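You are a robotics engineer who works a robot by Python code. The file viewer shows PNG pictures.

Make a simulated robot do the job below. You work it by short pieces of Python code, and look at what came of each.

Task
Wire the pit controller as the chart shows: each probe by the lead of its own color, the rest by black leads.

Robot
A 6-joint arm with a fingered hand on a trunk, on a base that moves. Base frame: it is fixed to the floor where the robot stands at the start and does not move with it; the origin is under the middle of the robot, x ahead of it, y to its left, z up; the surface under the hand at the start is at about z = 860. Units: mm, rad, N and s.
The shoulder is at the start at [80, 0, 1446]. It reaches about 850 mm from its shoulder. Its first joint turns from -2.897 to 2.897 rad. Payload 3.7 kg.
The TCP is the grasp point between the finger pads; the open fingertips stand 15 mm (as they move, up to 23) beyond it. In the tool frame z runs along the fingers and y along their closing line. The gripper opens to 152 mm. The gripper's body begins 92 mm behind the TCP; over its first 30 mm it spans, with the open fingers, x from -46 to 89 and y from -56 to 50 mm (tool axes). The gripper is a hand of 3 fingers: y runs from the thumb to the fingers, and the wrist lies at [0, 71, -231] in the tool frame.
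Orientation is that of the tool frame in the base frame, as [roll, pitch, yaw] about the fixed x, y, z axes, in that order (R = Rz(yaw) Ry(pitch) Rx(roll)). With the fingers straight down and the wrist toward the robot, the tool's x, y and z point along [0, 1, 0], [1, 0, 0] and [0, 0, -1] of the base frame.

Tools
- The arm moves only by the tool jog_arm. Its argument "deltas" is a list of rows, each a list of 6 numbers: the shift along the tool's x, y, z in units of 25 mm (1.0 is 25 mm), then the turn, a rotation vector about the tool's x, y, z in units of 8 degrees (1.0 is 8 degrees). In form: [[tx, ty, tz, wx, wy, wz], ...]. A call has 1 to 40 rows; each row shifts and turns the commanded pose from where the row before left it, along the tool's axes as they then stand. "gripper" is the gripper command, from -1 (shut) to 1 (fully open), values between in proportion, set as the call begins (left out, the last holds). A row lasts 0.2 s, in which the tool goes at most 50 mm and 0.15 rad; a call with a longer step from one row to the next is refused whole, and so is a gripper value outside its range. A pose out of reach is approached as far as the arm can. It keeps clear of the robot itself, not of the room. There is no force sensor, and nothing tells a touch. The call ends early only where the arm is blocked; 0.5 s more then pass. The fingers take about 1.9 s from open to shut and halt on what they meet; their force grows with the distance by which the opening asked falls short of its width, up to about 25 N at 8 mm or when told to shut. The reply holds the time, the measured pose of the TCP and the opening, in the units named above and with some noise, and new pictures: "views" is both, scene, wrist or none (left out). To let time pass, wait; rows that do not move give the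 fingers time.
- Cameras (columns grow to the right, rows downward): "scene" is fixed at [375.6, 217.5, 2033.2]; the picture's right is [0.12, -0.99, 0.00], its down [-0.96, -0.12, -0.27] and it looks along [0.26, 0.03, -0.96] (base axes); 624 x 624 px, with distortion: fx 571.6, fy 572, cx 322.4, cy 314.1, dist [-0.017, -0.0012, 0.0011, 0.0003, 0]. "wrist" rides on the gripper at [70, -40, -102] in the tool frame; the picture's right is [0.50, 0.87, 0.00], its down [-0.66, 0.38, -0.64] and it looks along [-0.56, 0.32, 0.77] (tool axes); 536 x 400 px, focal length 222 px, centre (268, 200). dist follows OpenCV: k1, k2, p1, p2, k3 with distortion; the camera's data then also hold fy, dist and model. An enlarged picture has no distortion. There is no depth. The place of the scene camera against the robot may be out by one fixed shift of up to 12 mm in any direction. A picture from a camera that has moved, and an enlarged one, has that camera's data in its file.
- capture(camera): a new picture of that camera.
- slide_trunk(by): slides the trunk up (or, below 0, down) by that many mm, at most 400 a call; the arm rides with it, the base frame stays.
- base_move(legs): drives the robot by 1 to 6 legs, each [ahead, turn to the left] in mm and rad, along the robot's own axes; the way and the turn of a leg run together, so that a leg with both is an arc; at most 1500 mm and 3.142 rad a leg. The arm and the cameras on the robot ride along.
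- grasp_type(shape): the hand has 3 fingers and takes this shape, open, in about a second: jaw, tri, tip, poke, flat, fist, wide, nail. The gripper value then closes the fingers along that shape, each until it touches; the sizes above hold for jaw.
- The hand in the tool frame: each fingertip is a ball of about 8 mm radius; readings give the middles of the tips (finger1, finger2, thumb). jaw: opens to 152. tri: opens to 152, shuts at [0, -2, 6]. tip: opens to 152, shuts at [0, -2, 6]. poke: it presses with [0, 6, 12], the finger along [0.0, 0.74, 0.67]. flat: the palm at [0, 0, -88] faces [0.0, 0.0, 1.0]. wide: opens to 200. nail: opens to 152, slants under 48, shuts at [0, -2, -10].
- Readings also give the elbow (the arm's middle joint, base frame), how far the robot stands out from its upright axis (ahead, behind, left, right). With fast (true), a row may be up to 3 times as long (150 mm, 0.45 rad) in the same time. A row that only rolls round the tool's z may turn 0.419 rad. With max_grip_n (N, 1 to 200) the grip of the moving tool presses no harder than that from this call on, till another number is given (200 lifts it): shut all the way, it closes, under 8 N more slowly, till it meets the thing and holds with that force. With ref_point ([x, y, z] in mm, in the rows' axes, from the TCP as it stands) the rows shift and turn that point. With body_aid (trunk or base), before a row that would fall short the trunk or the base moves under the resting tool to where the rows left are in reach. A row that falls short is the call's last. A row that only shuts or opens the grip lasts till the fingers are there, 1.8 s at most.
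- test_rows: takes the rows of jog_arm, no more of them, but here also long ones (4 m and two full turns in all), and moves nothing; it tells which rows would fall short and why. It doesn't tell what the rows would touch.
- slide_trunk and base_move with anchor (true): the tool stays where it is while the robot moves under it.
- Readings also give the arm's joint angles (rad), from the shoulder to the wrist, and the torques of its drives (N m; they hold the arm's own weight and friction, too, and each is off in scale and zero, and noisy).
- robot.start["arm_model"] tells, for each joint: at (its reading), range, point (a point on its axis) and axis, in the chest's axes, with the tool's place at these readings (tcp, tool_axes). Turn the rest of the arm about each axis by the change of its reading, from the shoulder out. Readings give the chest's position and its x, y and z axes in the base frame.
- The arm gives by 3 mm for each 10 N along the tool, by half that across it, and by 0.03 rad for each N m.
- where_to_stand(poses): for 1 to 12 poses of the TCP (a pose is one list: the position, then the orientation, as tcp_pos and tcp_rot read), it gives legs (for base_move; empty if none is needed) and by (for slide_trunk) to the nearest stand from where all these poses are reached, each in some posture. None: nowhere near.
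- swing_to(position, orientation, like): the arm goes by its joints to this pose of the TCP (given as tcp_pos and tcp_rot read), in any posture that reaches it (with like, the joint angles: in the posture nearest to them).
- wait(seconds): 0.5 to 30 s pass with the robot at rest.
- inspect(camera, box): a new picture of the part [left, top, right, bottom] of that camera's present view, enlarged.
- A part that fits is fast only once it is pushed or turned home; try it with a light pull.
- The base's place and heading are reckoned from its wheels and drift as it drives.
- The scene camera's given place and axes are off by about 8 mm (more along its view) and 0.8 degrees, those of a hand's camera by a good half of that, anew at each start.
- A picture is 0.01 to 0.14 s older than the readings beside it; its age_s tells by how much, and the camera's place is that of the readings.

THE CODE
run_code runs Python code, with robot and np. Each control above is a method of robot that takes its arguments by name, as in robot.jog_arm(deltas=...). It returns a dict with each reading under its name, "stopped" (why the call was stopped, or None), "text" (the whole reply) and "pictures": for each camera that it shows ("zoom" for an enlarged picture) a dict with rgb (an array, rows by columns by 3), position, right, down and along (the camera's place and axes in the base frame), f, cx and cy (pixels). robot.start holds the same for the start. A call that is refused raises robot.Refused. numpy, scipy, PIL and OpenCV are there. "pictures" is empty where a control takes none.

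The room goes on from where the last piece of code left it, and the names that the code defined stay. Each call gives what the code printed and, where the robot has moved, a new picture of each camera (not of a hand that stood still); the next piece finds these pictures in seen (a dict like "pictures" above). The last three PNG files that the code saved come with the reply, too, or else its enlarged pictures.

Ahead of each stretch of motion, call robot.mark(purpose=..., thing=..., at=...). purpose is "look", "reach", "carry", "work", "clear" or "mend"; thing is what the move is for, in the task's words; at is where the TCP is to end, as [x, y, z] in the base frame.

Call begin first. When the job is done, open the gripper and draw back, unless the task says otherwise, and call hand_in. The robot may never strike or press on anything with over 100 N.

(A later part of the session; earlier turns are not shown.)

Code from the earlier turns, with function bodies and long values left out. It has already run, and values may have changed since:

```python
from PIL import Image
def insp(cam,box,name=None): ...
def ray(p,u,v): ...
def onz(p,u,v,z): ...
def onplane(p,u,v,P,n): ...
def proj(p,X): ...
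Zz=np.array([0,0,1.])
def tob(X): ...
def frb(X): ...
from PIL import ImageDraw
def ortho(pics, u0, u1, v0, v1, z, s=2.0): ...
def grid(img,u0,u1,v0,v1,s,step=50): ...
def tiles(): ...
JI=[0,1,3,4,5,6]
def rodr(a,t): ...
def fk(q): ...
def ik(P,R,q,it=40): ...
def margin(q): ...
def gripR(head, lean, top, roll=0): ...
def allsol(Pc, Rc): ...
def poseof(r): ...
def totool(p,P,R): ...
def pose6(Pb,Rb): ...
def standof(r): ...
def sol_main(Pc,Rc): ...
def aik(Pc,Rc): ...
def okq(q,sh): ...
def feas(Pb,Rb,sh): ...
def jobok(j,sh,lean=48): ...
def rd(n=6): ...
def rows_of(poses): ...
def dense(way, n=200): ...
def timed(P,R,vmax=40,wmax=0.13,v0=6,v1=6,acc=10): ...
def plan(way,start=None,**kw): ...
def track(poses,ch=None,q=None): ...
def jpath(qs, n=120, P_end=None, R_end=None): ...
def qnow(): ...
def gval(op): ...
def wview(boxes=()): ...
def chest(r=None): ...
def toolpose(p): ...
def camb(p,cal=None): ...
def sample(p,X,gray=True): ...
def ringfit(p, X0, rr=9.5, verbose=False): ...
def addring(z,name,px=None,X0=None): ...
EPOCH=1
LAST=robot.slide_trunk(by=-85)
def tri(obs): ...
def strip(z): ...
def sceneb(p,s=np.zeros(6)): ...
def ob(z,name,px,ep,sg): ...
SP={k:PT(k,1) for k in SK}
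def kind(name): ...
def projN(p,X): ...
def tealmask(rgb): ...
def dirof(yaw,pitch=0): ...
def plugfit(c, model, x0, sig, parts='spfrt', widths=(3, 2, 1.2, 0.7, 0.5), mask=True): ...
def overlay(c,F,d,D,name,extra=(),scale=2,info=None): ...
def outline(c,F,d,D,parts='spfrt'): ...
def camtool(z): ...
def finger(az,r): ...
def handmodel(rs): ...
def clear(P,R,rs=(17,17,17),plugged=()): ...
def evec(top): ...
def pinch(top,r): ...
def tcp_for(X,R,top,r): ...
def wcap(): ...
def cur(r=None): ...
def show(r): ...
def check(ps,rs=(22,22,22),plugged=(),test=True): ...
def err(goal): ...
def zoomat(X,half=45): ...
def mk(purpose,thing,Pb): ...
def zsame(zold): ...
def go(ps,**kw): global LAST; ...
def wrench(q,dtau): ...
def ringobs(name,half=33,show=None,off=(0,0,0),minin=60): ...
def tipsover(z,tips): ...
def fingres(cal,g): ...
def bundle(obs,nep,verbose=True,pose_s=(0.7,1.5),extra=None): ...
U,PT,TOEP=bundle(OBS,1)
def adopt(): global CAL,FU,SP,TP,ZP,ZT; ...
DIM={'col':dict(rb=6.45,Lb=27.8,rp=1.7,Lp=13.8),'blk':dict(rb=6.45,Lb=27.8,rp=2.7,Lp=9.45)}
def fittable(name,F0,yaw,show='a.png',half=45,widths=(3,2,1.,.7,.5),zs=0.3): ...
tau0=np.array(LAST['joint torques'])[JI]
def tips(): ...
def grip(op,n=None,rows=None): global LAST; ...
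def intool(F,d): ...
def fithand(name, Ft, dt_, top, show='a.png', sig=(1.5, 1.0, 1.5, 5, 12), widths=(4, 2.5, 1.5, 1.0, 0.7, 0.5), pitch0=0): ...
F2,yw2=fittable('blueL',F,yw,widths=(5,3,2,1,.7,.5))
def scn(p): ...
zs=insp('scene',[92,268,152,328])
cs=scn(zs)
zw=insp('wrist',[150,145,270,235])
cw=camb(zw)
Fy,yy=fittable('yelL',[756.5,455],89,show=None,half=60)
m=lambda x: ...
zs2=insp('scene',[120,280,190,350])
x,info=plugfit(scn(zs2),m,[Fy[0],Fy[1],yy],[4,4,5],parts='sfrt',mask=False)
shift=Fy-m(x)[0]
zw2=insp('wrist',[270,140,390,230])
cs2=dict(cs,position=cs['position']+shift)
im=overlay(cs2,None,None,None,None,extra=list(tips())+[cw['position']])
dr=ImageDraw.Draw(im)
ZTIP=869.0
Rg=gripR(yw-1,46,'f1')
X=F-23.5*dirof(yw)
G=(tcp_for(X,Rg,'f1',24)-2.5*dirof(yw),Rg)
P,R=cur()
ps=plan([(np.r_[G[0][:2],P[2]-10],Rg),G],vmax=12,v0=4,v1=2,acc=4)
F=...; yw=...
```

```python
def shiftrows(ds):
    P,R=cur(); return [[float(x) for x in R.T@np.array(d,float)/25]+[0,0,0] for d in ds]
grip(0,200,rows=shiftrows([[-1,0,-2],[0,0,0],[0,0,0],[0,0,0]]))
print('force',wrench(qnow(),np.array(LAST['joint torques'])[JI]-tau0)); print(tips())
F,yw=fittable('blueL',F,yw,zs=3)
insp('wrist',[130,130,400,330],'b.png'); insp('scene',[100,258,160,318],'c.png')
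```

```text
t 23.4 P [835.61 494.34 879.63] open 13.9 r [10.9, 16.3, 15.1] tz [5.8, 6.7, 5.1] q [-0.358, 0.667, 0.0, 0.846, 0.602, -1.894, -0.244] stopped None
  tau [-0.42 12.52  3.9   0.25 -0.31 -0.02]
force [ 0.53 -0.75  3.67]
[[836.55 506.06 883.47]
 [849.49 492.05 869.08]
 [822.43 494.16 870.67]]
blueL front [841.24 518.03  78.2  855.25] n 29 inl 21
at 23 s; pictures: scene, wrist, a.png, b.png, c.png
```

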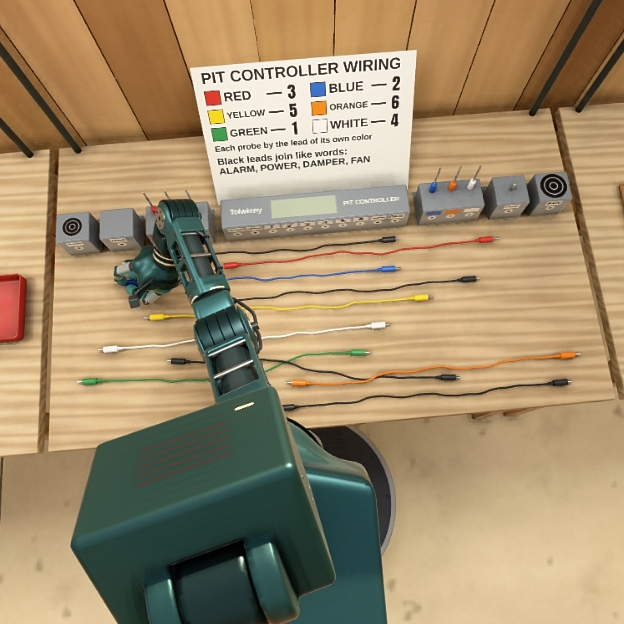

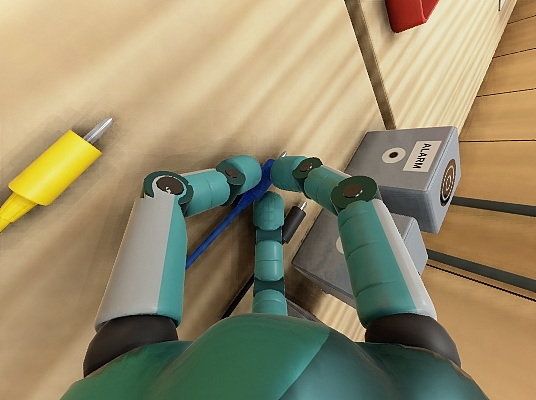

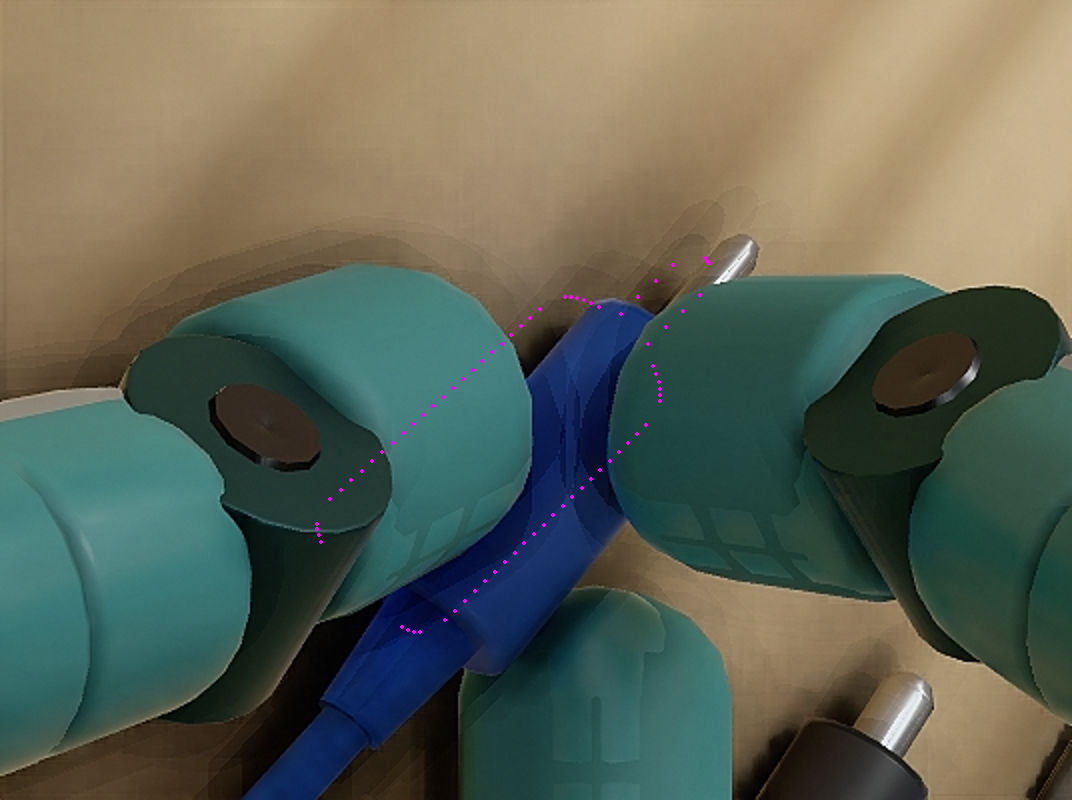

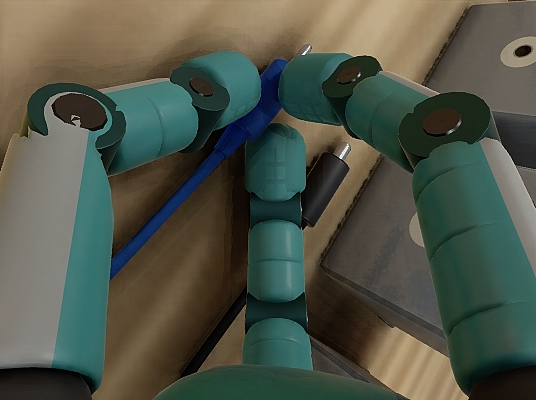

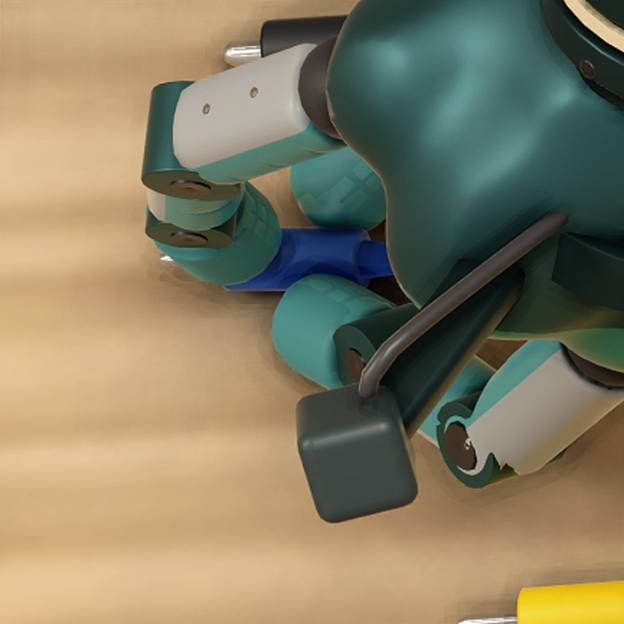

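```python
F,yw=fittable('blueL',[838.5,515.5],85,zs=1,show=None,widths=(2,1.5,1,.7,.5))
Ft,dt_=intool(F,dirof(yw)); print(Ft,dt_)
P,R=cur()
ps=plan([(P+[0,0,15],R)],vmax=5,v0=2,v1=3,acc=2)
go(ps)
Ft2,dt2=fithand('blueL',Ft,dt_,'f1')
insp('scene',[100,258,160,318],'c.png')
```

```text
blueL front [839.61 516.97  85.58 863.43] n 27 inl 25
[ 2.84  3.53 27.74] [0.61 0.32 0.72]
t 24.7 P [834.42 494.77 891.88] open 4.5 r [4.1, 12.1, 13.8] tz [6.1, 6.6, 6.9] q [-0.36, 0.651, 0.0, 0.93, 0.616, -1.951, -0.201] stopped None
  err [-1.19  0.42 -2.74] mrad [-1.15  0.02 -2.27] tau [-0.42 14.8   4.22  0.77 -0.23 -0.28]
blueL in hand [-2.2   2.4  -5.22 -7.89 -4.4 ] sd [0.37 0.64 1.04 1.82 1.67] n 18 inl 13 pinch from front 21.9 yaw 77.6 pitch -4.5
at 25 s; pictures: scene, wrist, a.png, c.png
```

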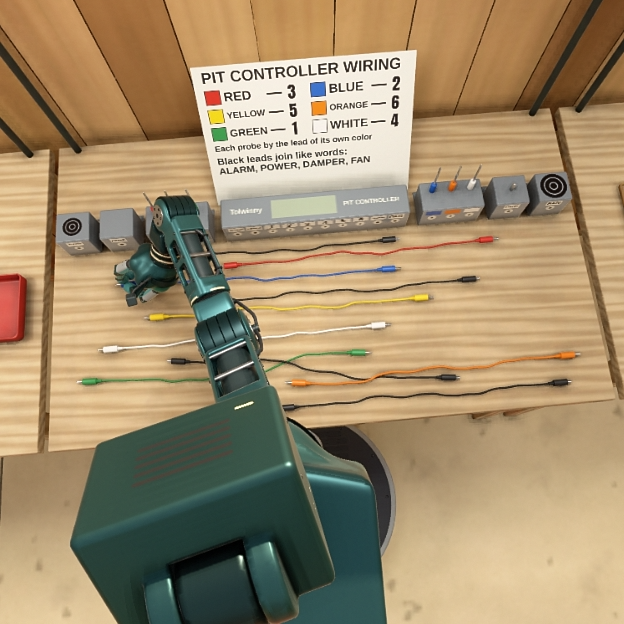

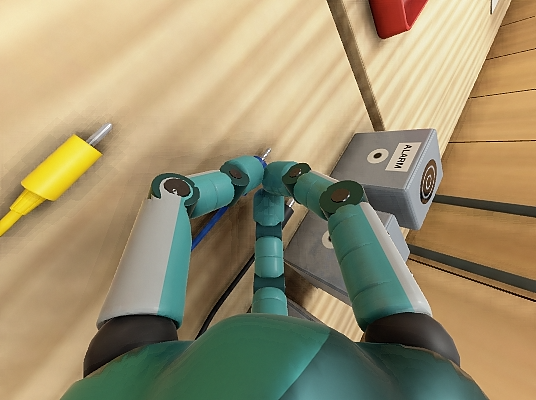

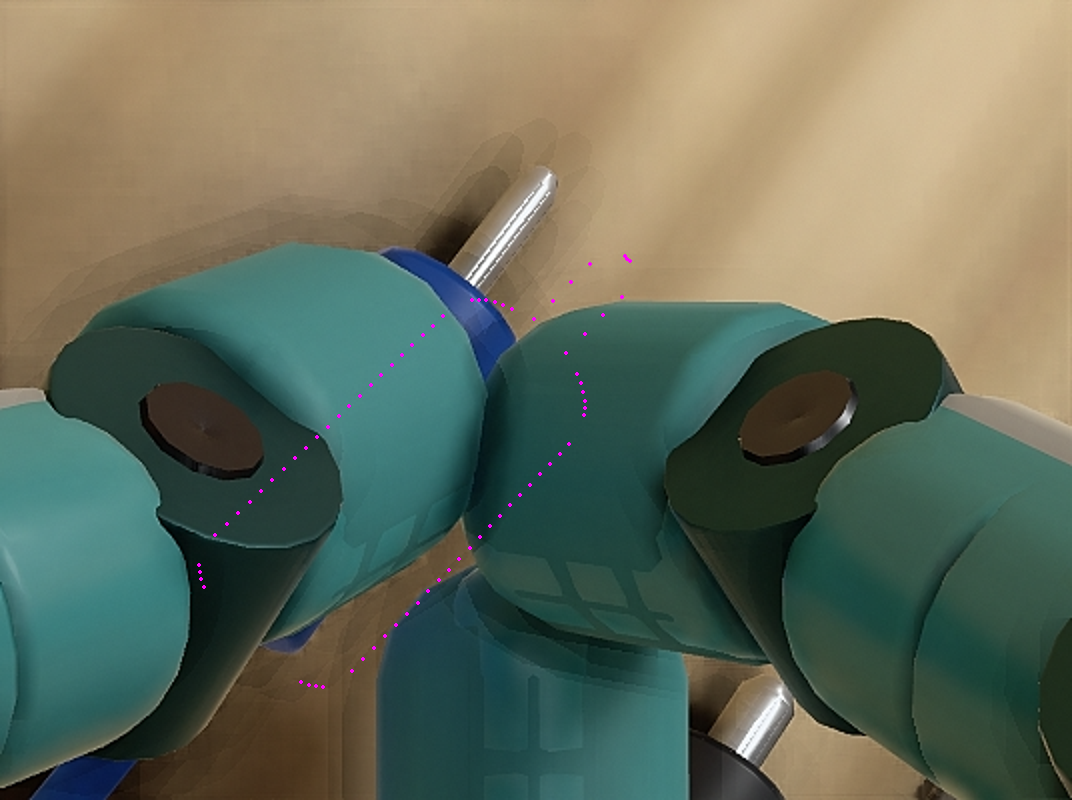

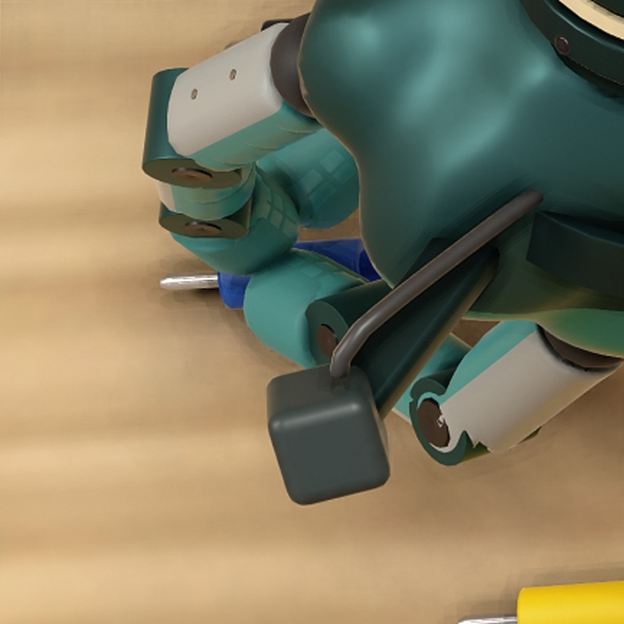

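```python
grip(31,200,rows=shiftrows([[0,0,3],[0,0,0]]))
F,yw=fittable('blueL',[833,516],90,widths=(5,3,2,1,.7,.5))
print(tips())
```

```text
t 26.0 P [833.46 493.93 895.23] open 30.5 r [23.3, 23.2, 22.9] tz [6.3, 6.4, 6.3] q [-0.36, 0.646, 0.0, 0.953, 0.621, -1.963, -0.188] stopped None
  tau [-0.78 14.3   5.    0.79 -0.32 -0.16]
blueL front [834.14 515.75  88.83 862.98] n 44 inl 44
[[836.06 514.47 907.67]
 [853.24 488.58 882.64]
 [813.27 492.78 882.77]]
at 26 s; pictures: scene, wrist, a.png
```

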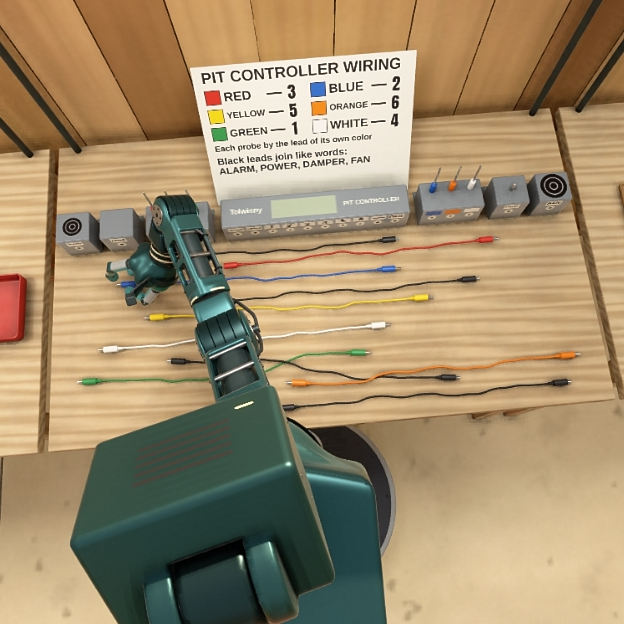

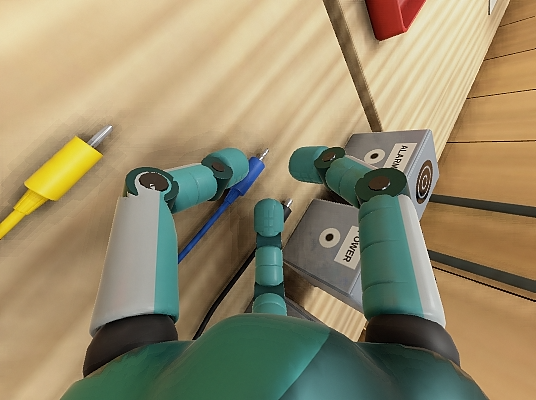

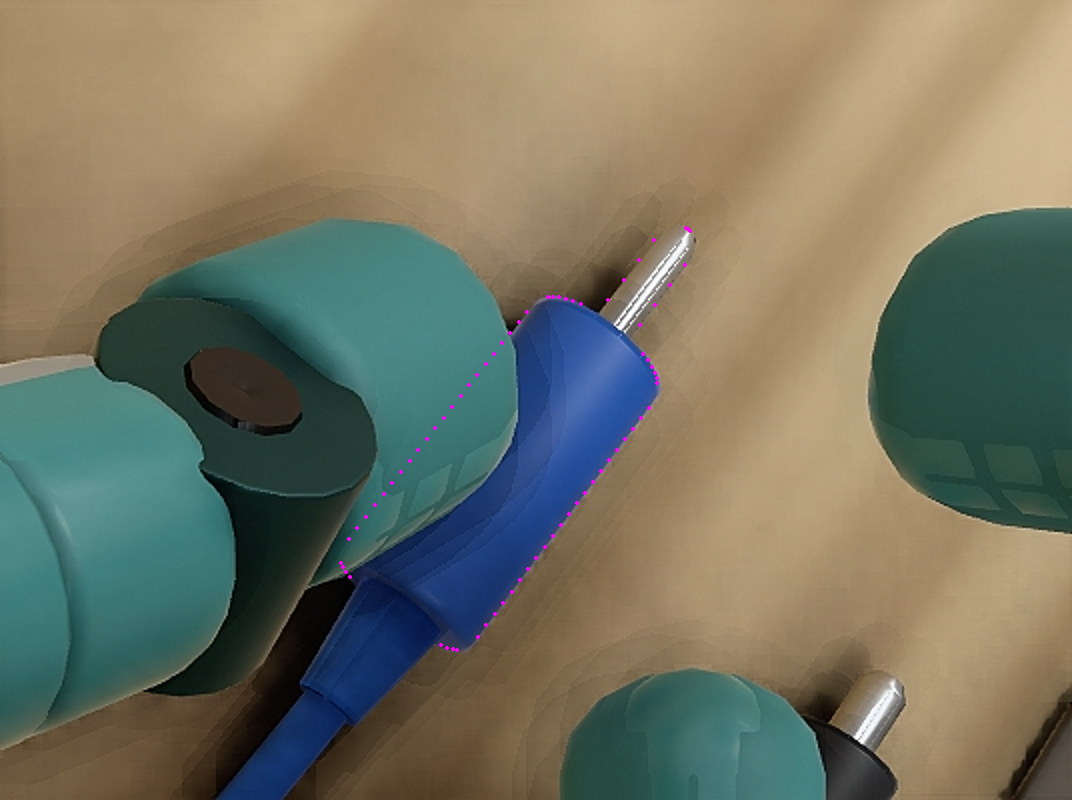

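```python
Rg=gripR(87,46,'f1'); X=F-23.5*dirof(yw); X[2]=ZTIP-3.0
G=(tcp_for(X,Rg,'f1',23.2)-2.0*dirof(yw),Rg)
ps=plan([G],vmax=8,v0=4,v1=2,acc=4)
go(ps); print('force',wrench(qnow(),np.array(LAST['joint torques'])[JI]-tau0)); print(tips())
grip(0,4,rows=shiftrows([[0,0,-1.5],[0,0,0],[0,0,0],[0,0,0],[0,0,0]]))
print('force',wrench(qnow(),np.array(LAST['joint torques'])[JI]-tau0)); print(tips())
F,yw=fittable('blueL',F,yw,zs=1.5)
insp('scene',[100,258,160,318],'c.png')
```

```text
t 27.1 P [832.31 495.11 880.42] open 31.0 r [23.3, 23.2, 21.5] tz [6.3, 6.4, 5.0] q [-0.36, 0.709, 0.0, 0.773, 0.576, -1.902, -0.309] stopped None
  err [-1.51  1.12  1.91] mrad [0.45 3.53 3.6 ] tau [ 0.13 13.15  3.45 -0.14 -0.08  0.13]
force [-0.77 -0.26  4.17]
[[833.76 515.8  892.83]
 [852.34 490.9  867.79]
 [813.63 491.97 869.1 ]]
t 28.4 P [832.79 493.91 878.62] open 8.9 r [6.0, 14.2, 13.1] tz [5.5, 6.4, 6.1] q [-0.36, 0.71, 0.0, 0.759, 0.574, -1.892, -0.318] stopped None
  tau [ 0.43 13.18  3.45  0.22 -0.14 -0.09]
force [-0.17  0.57  3.14]
[[833.3  502.   879.09]
 [845.3  493.26 869.32]
 [821.57 494.09 869.51]]
blueL front [834.74 516.82  88.61 863.12] n 18 inl 17
at 28 s; pictures: scene, wrist, a.png, c.png
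```

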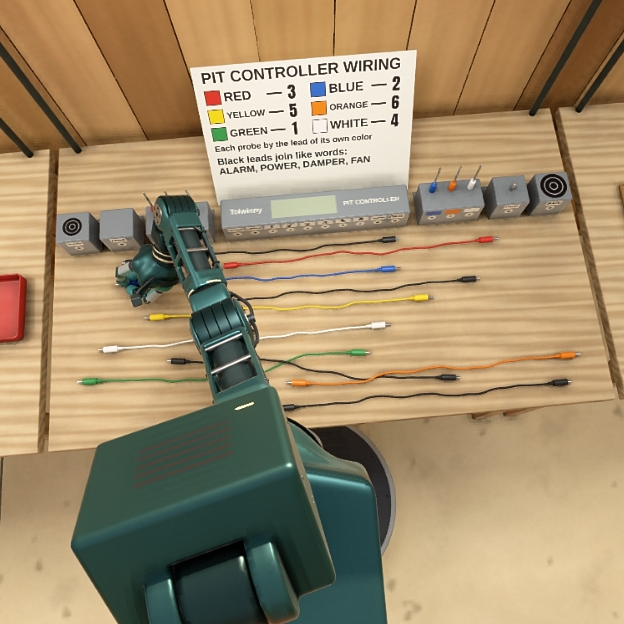

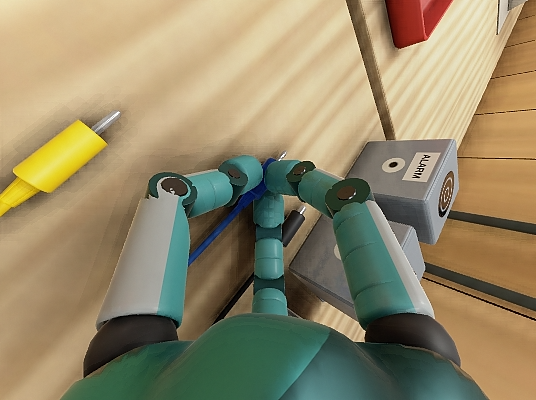

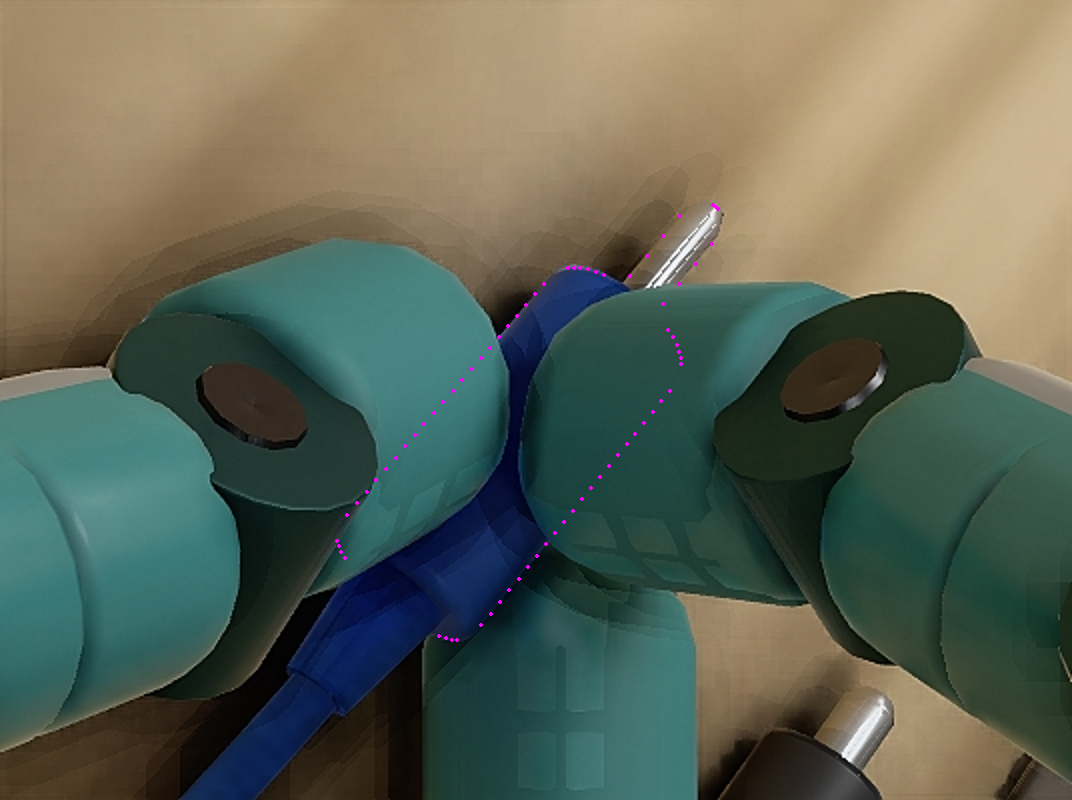

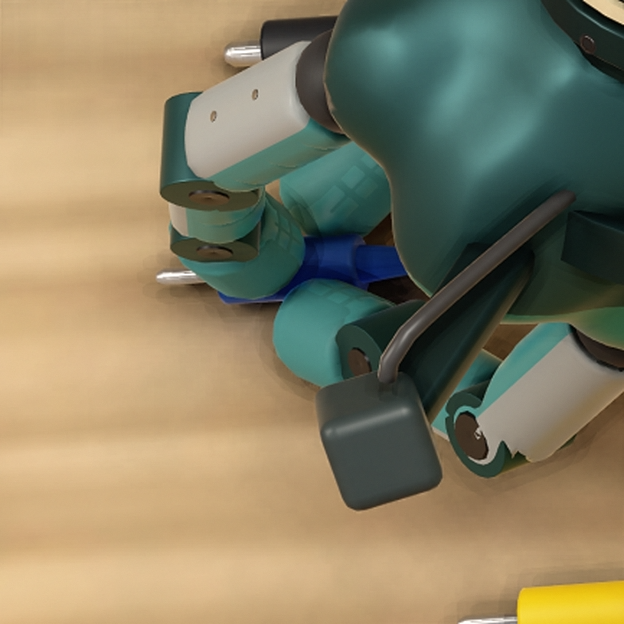

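```python
grip(13,200,rows=shiftrows([[0,0,0],[0,0,0],[0,0,0]]))
print(tips()); F,yw=fittable('blueL',F,yw,zs=1.5)
insp('scene',[100,258,160,318],'c.png')
```

```text
t 29.4 P [833.09 494.37 878.45] open 13.1 r [7.6, 16.3, 14.8] tz [4.8, 5.3, 4.9] q [-0.36, 0.71, 0.0, 0.759, 0.574, -1.89, -0.319] stopped None
  tau [-0.01 13.15  3.27  0.08 -0.36  0.01]
[[832.59 503.11 880.56]
 [847.18 492.   869.02]
 [820.4  493.1  869.48]]
blueL front [835.05 516.49  88.15 863.41] n 21 inl 21
at 29 s; pictures: scene, wrist, a.png, c.png
```

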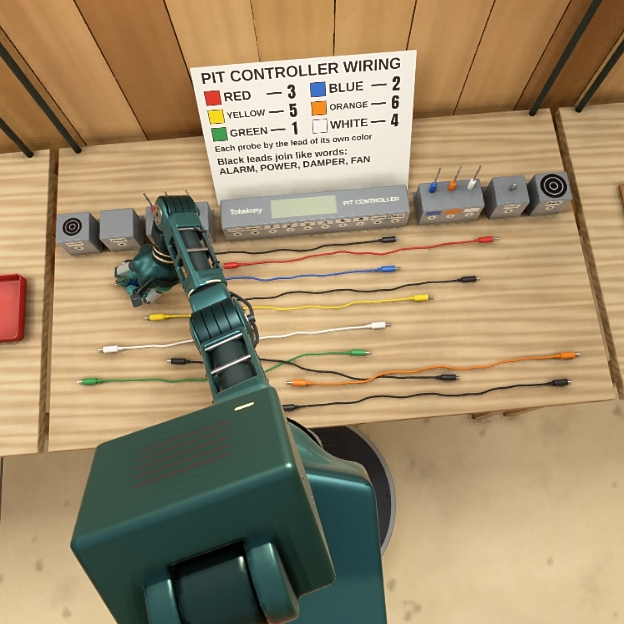

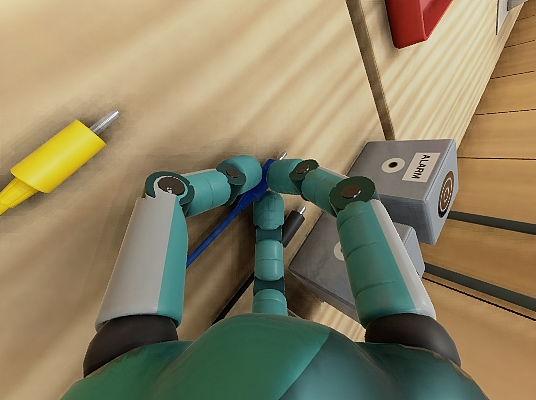

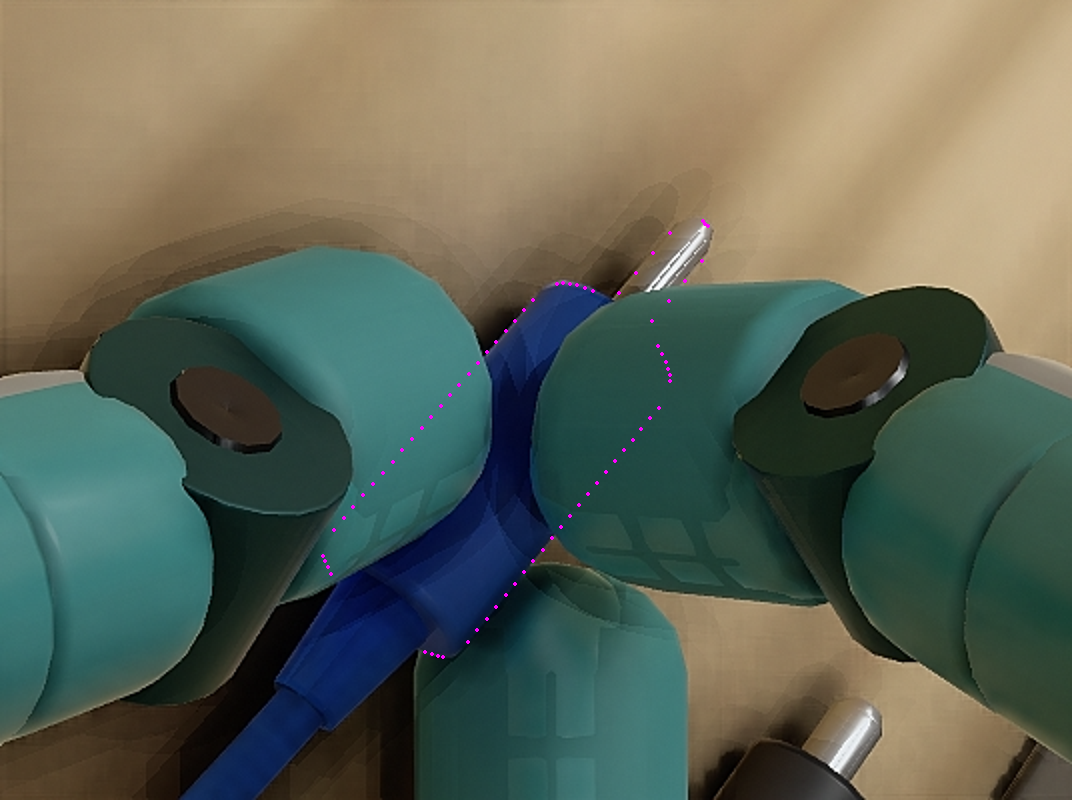

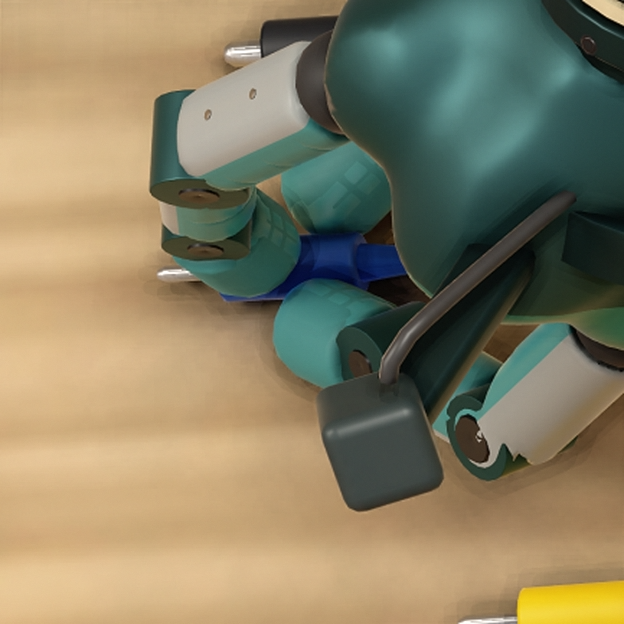

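```python
Ft,dt_=intool(F,dirof(yw))
LAST=robot.jog_arm(deltas=shiftrows([[0,0,3],[0,0,4]])); show(LAST); print(tips())
Ft2,dt2=fithand('blueL',Ft,dt_,'f1')
insp('scene',[100,258,160,318],'c.png')
```

```text
t 30.4 P [833.43 494.27 886.48] open 12.9 r [13.7, 14.8, 14.9] tz [6.5, 6.4, 5.9] q [-0.361, 0.702, 0.0, 0.806, 0.579, -1.922, -0.295] stopped None
[[834.57 508.39 891.75]
 [846.3  493.23 876.82]
 [820.52 493.88 877.  ]]
blueL in hand [-0.82  0.87 -4.3  -0.75 -1.6 ] sd [0.23 0.37 0.57 0.52 0.68] n 38 inl 37 pinch from front 22.6 yaw 87.3 pitch -1.7
at 30 s; pictures: scene, wrist, a.png, c.png
```

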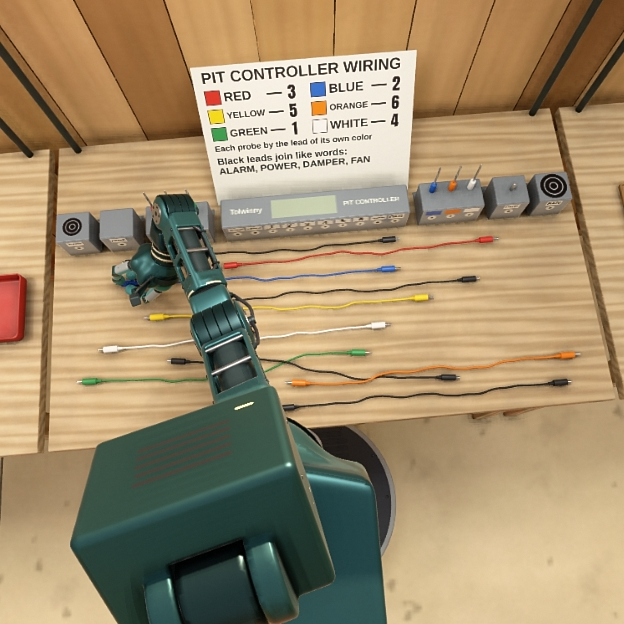

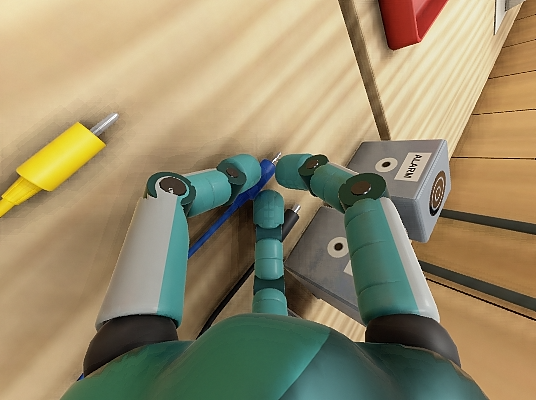

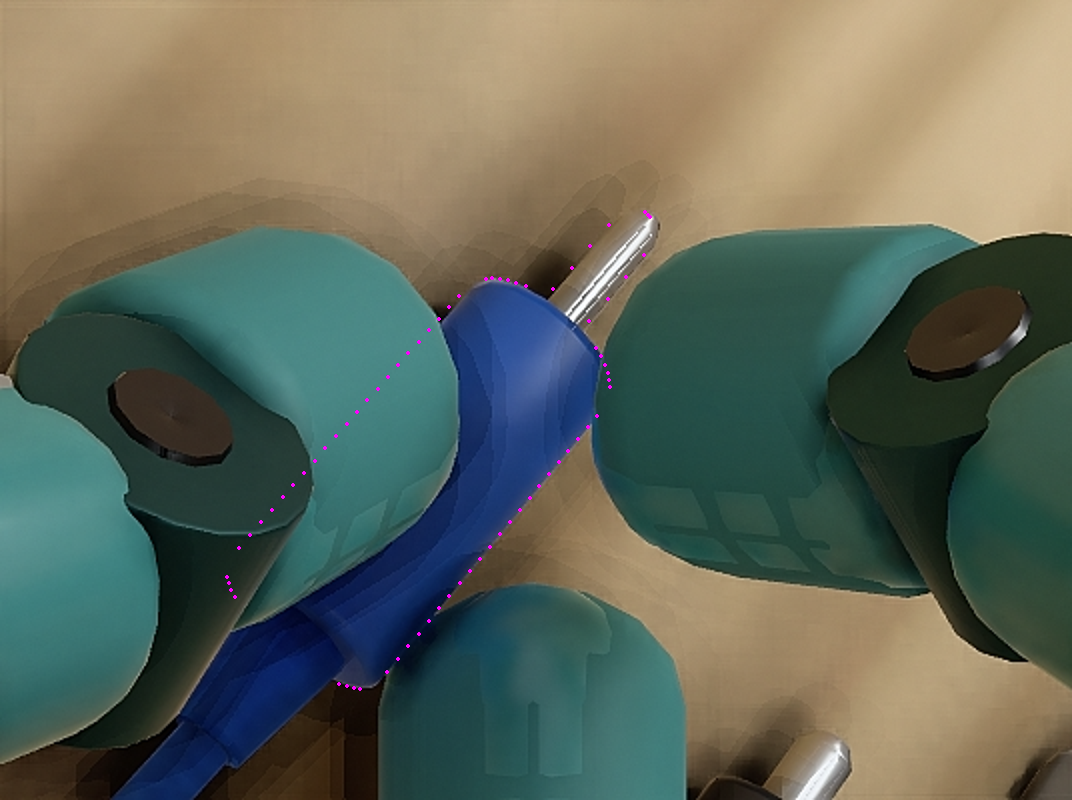

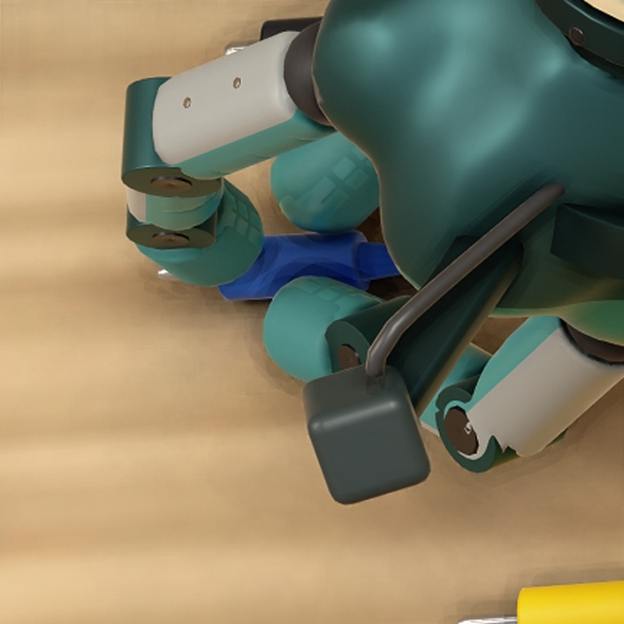

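```python
C,Rc=chest()
for top in ('f1','thumb'):
  for lean in (25,35):
    for head in (75,88):
        R=gripR(head,lean,top)
        print(top,lean,head,[ (aik(Rc.T@(np.array(p)-C),Rc.T@R) or [None])[0] for p in ([833,500,862],[810,500,930])])
```

```text
f1 25 75 [array([-0.5 ,  0.78,  0.7 ,  0.43, -1.89,  0.13]), array([-0.52,  0.68,  1.16,  0.53, -2.2 ,  0.34])]
f1 25 88 [None, array([-0.52,  0.76,  1.01,  0.41, -2.24,  0.06])]
f1 35 75 [array([-0.44,  0.67,  0.88,  0.54, -1.87,  0.05]), array([-0.46,  0.58,  1.29,  0.63, -2.14,  0.26])]
f1 35 88 [array([-0.44,  0.83,  0.54,  0.43, -1.83, -0.24]), array([-0.46,  0.68,  1.11,  0.53, -2.19, -0.02])]
thumb 25 75 [array([-0.42,  0.35,  1.31,  0.99, -1.03,  1.98]), array([-0.45,  0.31,  1.64,  0.86, -1.18,  2.25])]
thumb 25 88 [array([-0.38,  0.46,  1.13,  1.1 , -1.22,  1.76]), array([-0.4 ,  0.4 ,  1.49,  1.01, -1.36,  2.05])]
thumb 35 75 [array([-0.37,  0.31,  1.27,  1.26, -0.99,  1.75]), array([-0.39,  0.24,  1.62,  1.09, -1.08,  2.07])]
thumb 35 88 [array([-0.32,  0.44,  1.04,  1.32, -1.23,  1.57]), array([-0.34,  0.35,  1.45,  1.22, -1.3 ,  1.9 ])]
at 30 s; pictures: none, as the robot has not moved
```

```python
P,R=cur()
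G=(np.array([800,495,935.]),gripR(52,35,'f1'))
ps=plan([(P+[-3,0,18],rodr(Zz,-0.12)@R),G],vmax=25)
if check(ps,(15,15,15)):
    mk('mend','left plug of the blue lead',G[0]); go(ps)
    LAST=robot.grasp_type(shape='nail'); print(LAST['text'])
    grip(32); print(LAST['fingertips'])
    zn=[insp('wrist',[110,120,270,240],'a.png'),insp('wrist',[270,120,430,240],'b.png')]
    insp('scene',[85,245,165,325],'c.png')
```

```text
rows 7 clear {'table': (12.0, 'f20'), 'box': (27.8, 'f27'), 'probe': (22.1, 'wrist'), 'chart': (67.7, 'wrist')} margin [2.36 1.46 0.76 2.14 0.01 2.27] max dq 0.19 nan 0 elbow min z 1063 qend [-0.5   0.42  1.6   0.69 -2.    0.73]
every row is in reach
t 32.1 P [799.29 493.5  933.19] open 13.0 r [14.4, 14.8, 14.9] tz [5.4, 6.4, 5.9] q [-0.499, 0.408, 0.0, 1.607, 0.691, -1.995, 0.735] stopped None
  err [-0.71 -1.5  -1.81] mrad [-0.4  -0.92 -3.1 ] tau [-0.24 11.35  4.99  0.6   0.02 -0.15]
clock: 33.0
tcp_pos: [664.9, 662.6, 934.1]
tcp_rot: [2.807, -0.524, 1.751]
opening: 142.8
shape: nail
fingertips: [[72.1, 41.3, 6.6], [-72.1, 42.4, 6.8], [-0.3, -83.8, 7.5]]
joint angles: [-0.497, 0.408, 0.0, 1.606, 0.693, -1.995, 0.73]
joint torques: [-0.53, 11.87, -0.13, 4.74, 0.63, 0.08, -0.21]
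elbow: [486.0, 379.7, 1061.5]
trunk travel left (down, up): [-722.0, 118.0]
robot x, y, heading: [276.7, 250.2, 0.208]
stands out: [519.0, 268.0, 392.0, 304.0]
chest position: [279.8, 252.9, 1360.4]
chest axes: [[0.9782, 0.2078, 0.0], [-0.2078, 0.9782, 0.0], [0.0, 0.0, 1.0]]
t 36.0 P [799.13 492.94 934.19] open 31.3 r [23.3, 23.4, 25.0] tz [-9.8, -9.9, -9.6] q [-0.497, 0.408, 0.0, 1.606, 0.693, -1.995, 0.73] stopped None
  tau [-0.54 11.6   4.74  0.63  0.1  -0.18]
[[20.5, 11.1, -9.8], [-20.1, 11.9, -9.9], [0.3, -25.0, -9.6]]
at 36 s; pictures: scene, wrist, a.png, b.png, c.png
```

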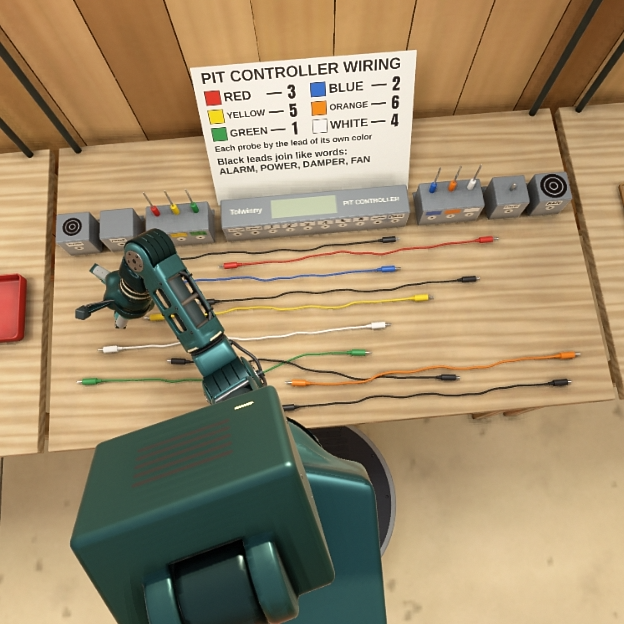

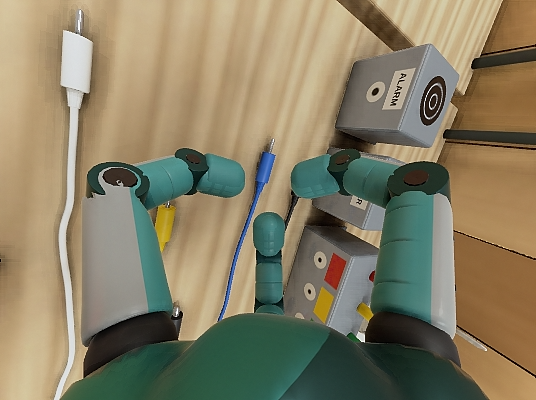

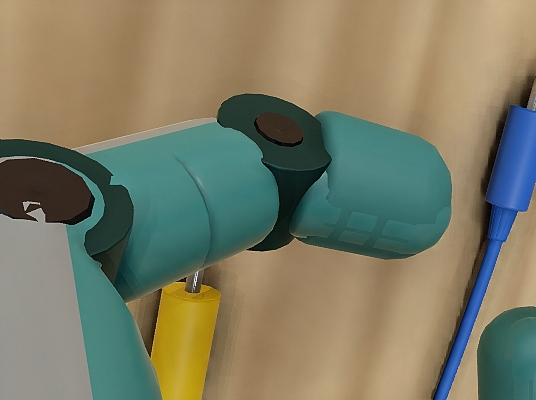

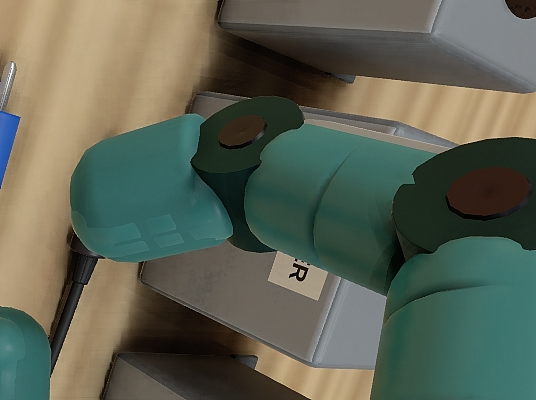

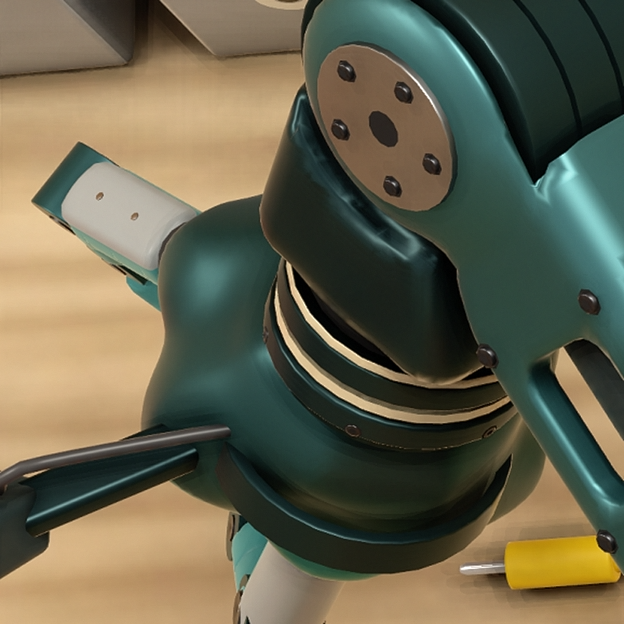

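```python
zn=[insp('wrist',[80,130,260,230],'a.png'),insp('wrist',[280,130,460,230],'b.png')]
za=insp('wrist',[170,135,260,205]); zb=insp('wrist',[280,135,370,205]); zc=insp('wrist',[223,200,313,270])
Image.fromarray(np.hstack([za['rgb'],zc['rgb'],zb['rgb']])).save('c.png')
Wf=wcap()
for nm,px,az,w in [('th dist',(194,158.5),-90,8.8),('th kn',(118,177),-90,10.15),('f1 dist',(342.5,159),30,-8.8),('f1 kn',(416,178),30,-10.15)]:
    a=np.radians(az); er=np.array([np.cos(a),np.sin(a),0]); et=np.array([-np.sin(a),np.cos(a),0])
    X=onplane(camtool(Wf),*px,w*et,et); print(nm,round(X@er,1),round(X[2],1))
Image.fromarray(np.hstack([tipsover(zz,LAST['fingertips']) for zz in (za,zc,zb)])).save('c.png')
```

```text
th dist 45.9 -14.9
th kn 64.6 -45.5
f1 dist 45.0 -14.9
f1 kn 62.9 -45.4
at 36 s; pictures: a.png, b.png, c.png
```

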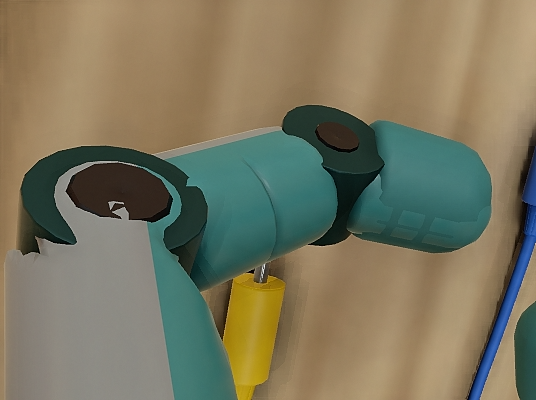

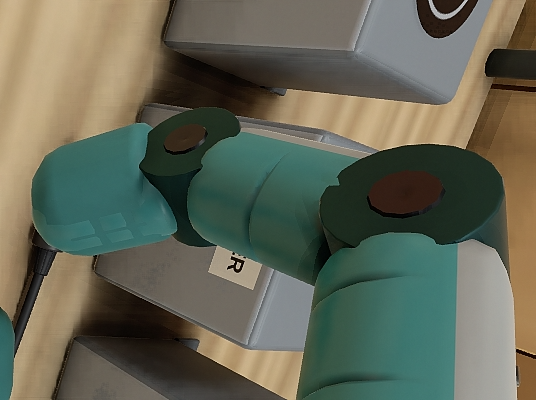

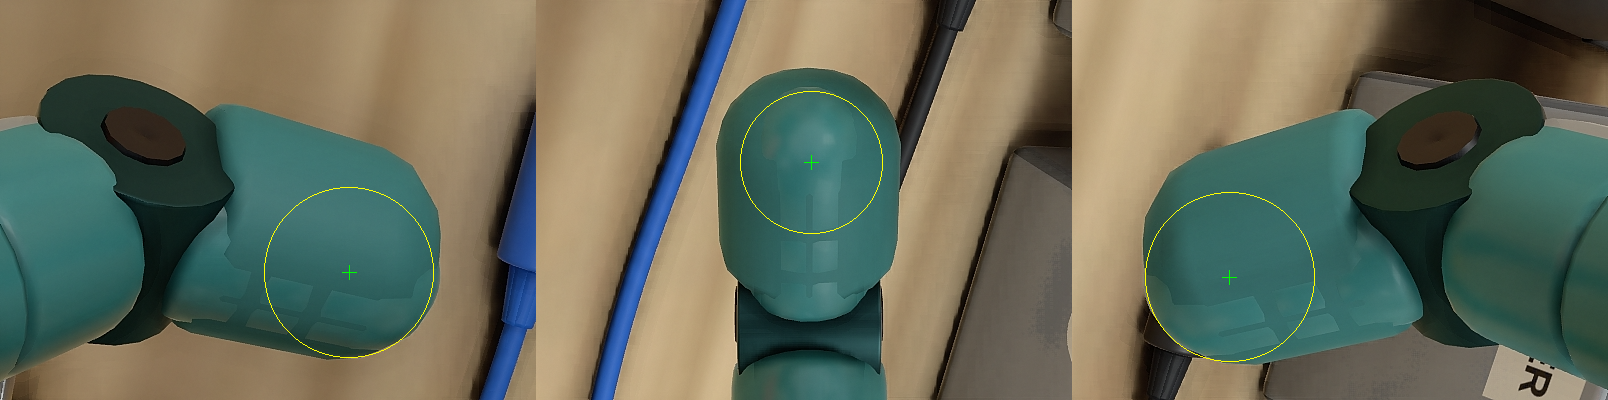

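```python
SHAPE='nail'
def finger(az,r):
    a=np.radians(az); er=np.array([np.cos(a),np.sin(a),0])
    if SHAPE=='nail':
        pts=[(r,-9.8,10),(r+21,-14.9,10.5),(63.5+0.5*(r-24),-45.4+0.3*(24-r),12),(37,-93,13)]
    else:
        dj=(r+np.interp(r,[8,24,84],[13,9.5,-6]),np.interp(r,[8,24,84],[-7,-12,-15])) if az==-90 else (r+np.interp(r,[8,24,84],[17,15,-6]),np.interp(r,[8,24,84],[-5,-8.4,-15]))
        pts=[(r,6,10),(*dj,10.5),(np.interp(r,[8,24,84],[45,53,66.5]),np.interp(r,[8,24,84],[-33,-40,-47]),12),(37,-93,13)]
    out=[]
    for p,q,n in zip(pts[:-1],pts[1:],(3,4,5)):
        for t in np.linspace(0,1,n,endpoint=False):
            x=np.array(p)*(1-t)+np.array(q)*t; out.append([*(er*x[0]+[0,0,x[1]]),x[2]])
    return out
def pinch(top,r): return np.array([0,0,-9.8 if SHAPE=='nail' else 6.])-0.5*r*evec(top)
F,yw=fittable('blueL',[834.5,516],88,show=None)
Rg=gripR(80,30,'f1'); X=F-23*dirof(yw); X[2]=ZTIP-1.5
G=(tcp_for(X-2.6*dirof(80),Rg,'f1',22),Rg)
ps=plan([(G[0]+[-4,0,28],gripR(72,31,'f1')),(G[0]+[0,0,12],Rg),G],vmax=20,v0=5,v1=2,acc=4)
if check(ps,(22,22,22)):
    mk('mend','left plug of the blue lead',G[0]); go(ps,gripper=gval(28))
    print('force',wrench(qnow(),np.array(LAST['joint torques'])[JI]-tau0)); print(tips())
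    F,yw=fittable('blueL',F,yw,zs=1.5); insp('scene',[100,258,160,318],'c.png')
```

```text
blueL front [836.68 514.02  88.35 862.99] n 67 inl 65
rows 9 clear {'table': (-0.2, 'f23'), 'box': (18.1, 'f27'), 'probe': (31.1, 'wrist'), 'chart': (102.1, 'wrist')} margin [ 2.37  1.36  0.61  2.17 -0.01  2.27] max dq 0.19 nan 0 elbow min z 1062 qend [-0.47  0.8   0.64  0.44 -1.86 -0.02]
every row is in reach
t 38.1 P [838.74 503.56 867.24] open 27.4 r [22.1, 22.3, 21.7] tz [-9.4, -10.5, -9.4] q [-0.473, 0.806, 0.0, 0.642, 0.44, -1.861, -0.019] stopped None
  err [0.67 0.88 2.73] mrad [-4.64 -5.01 -1.44] tau [-1.27 14.71  3.04  0.24 -0.37 -0.1 ]
force [ 1.5  -1.2   0.51]
[[840.66 517.95 886.37]
 [855.08 485.51 870.92]
 [817.72 493.06 869.94]]
blueL front [835.36 514.83  88.01 865.03] n 56 inl 55
at 38 s; pictures: scene, wrist, a.png, c.png
```

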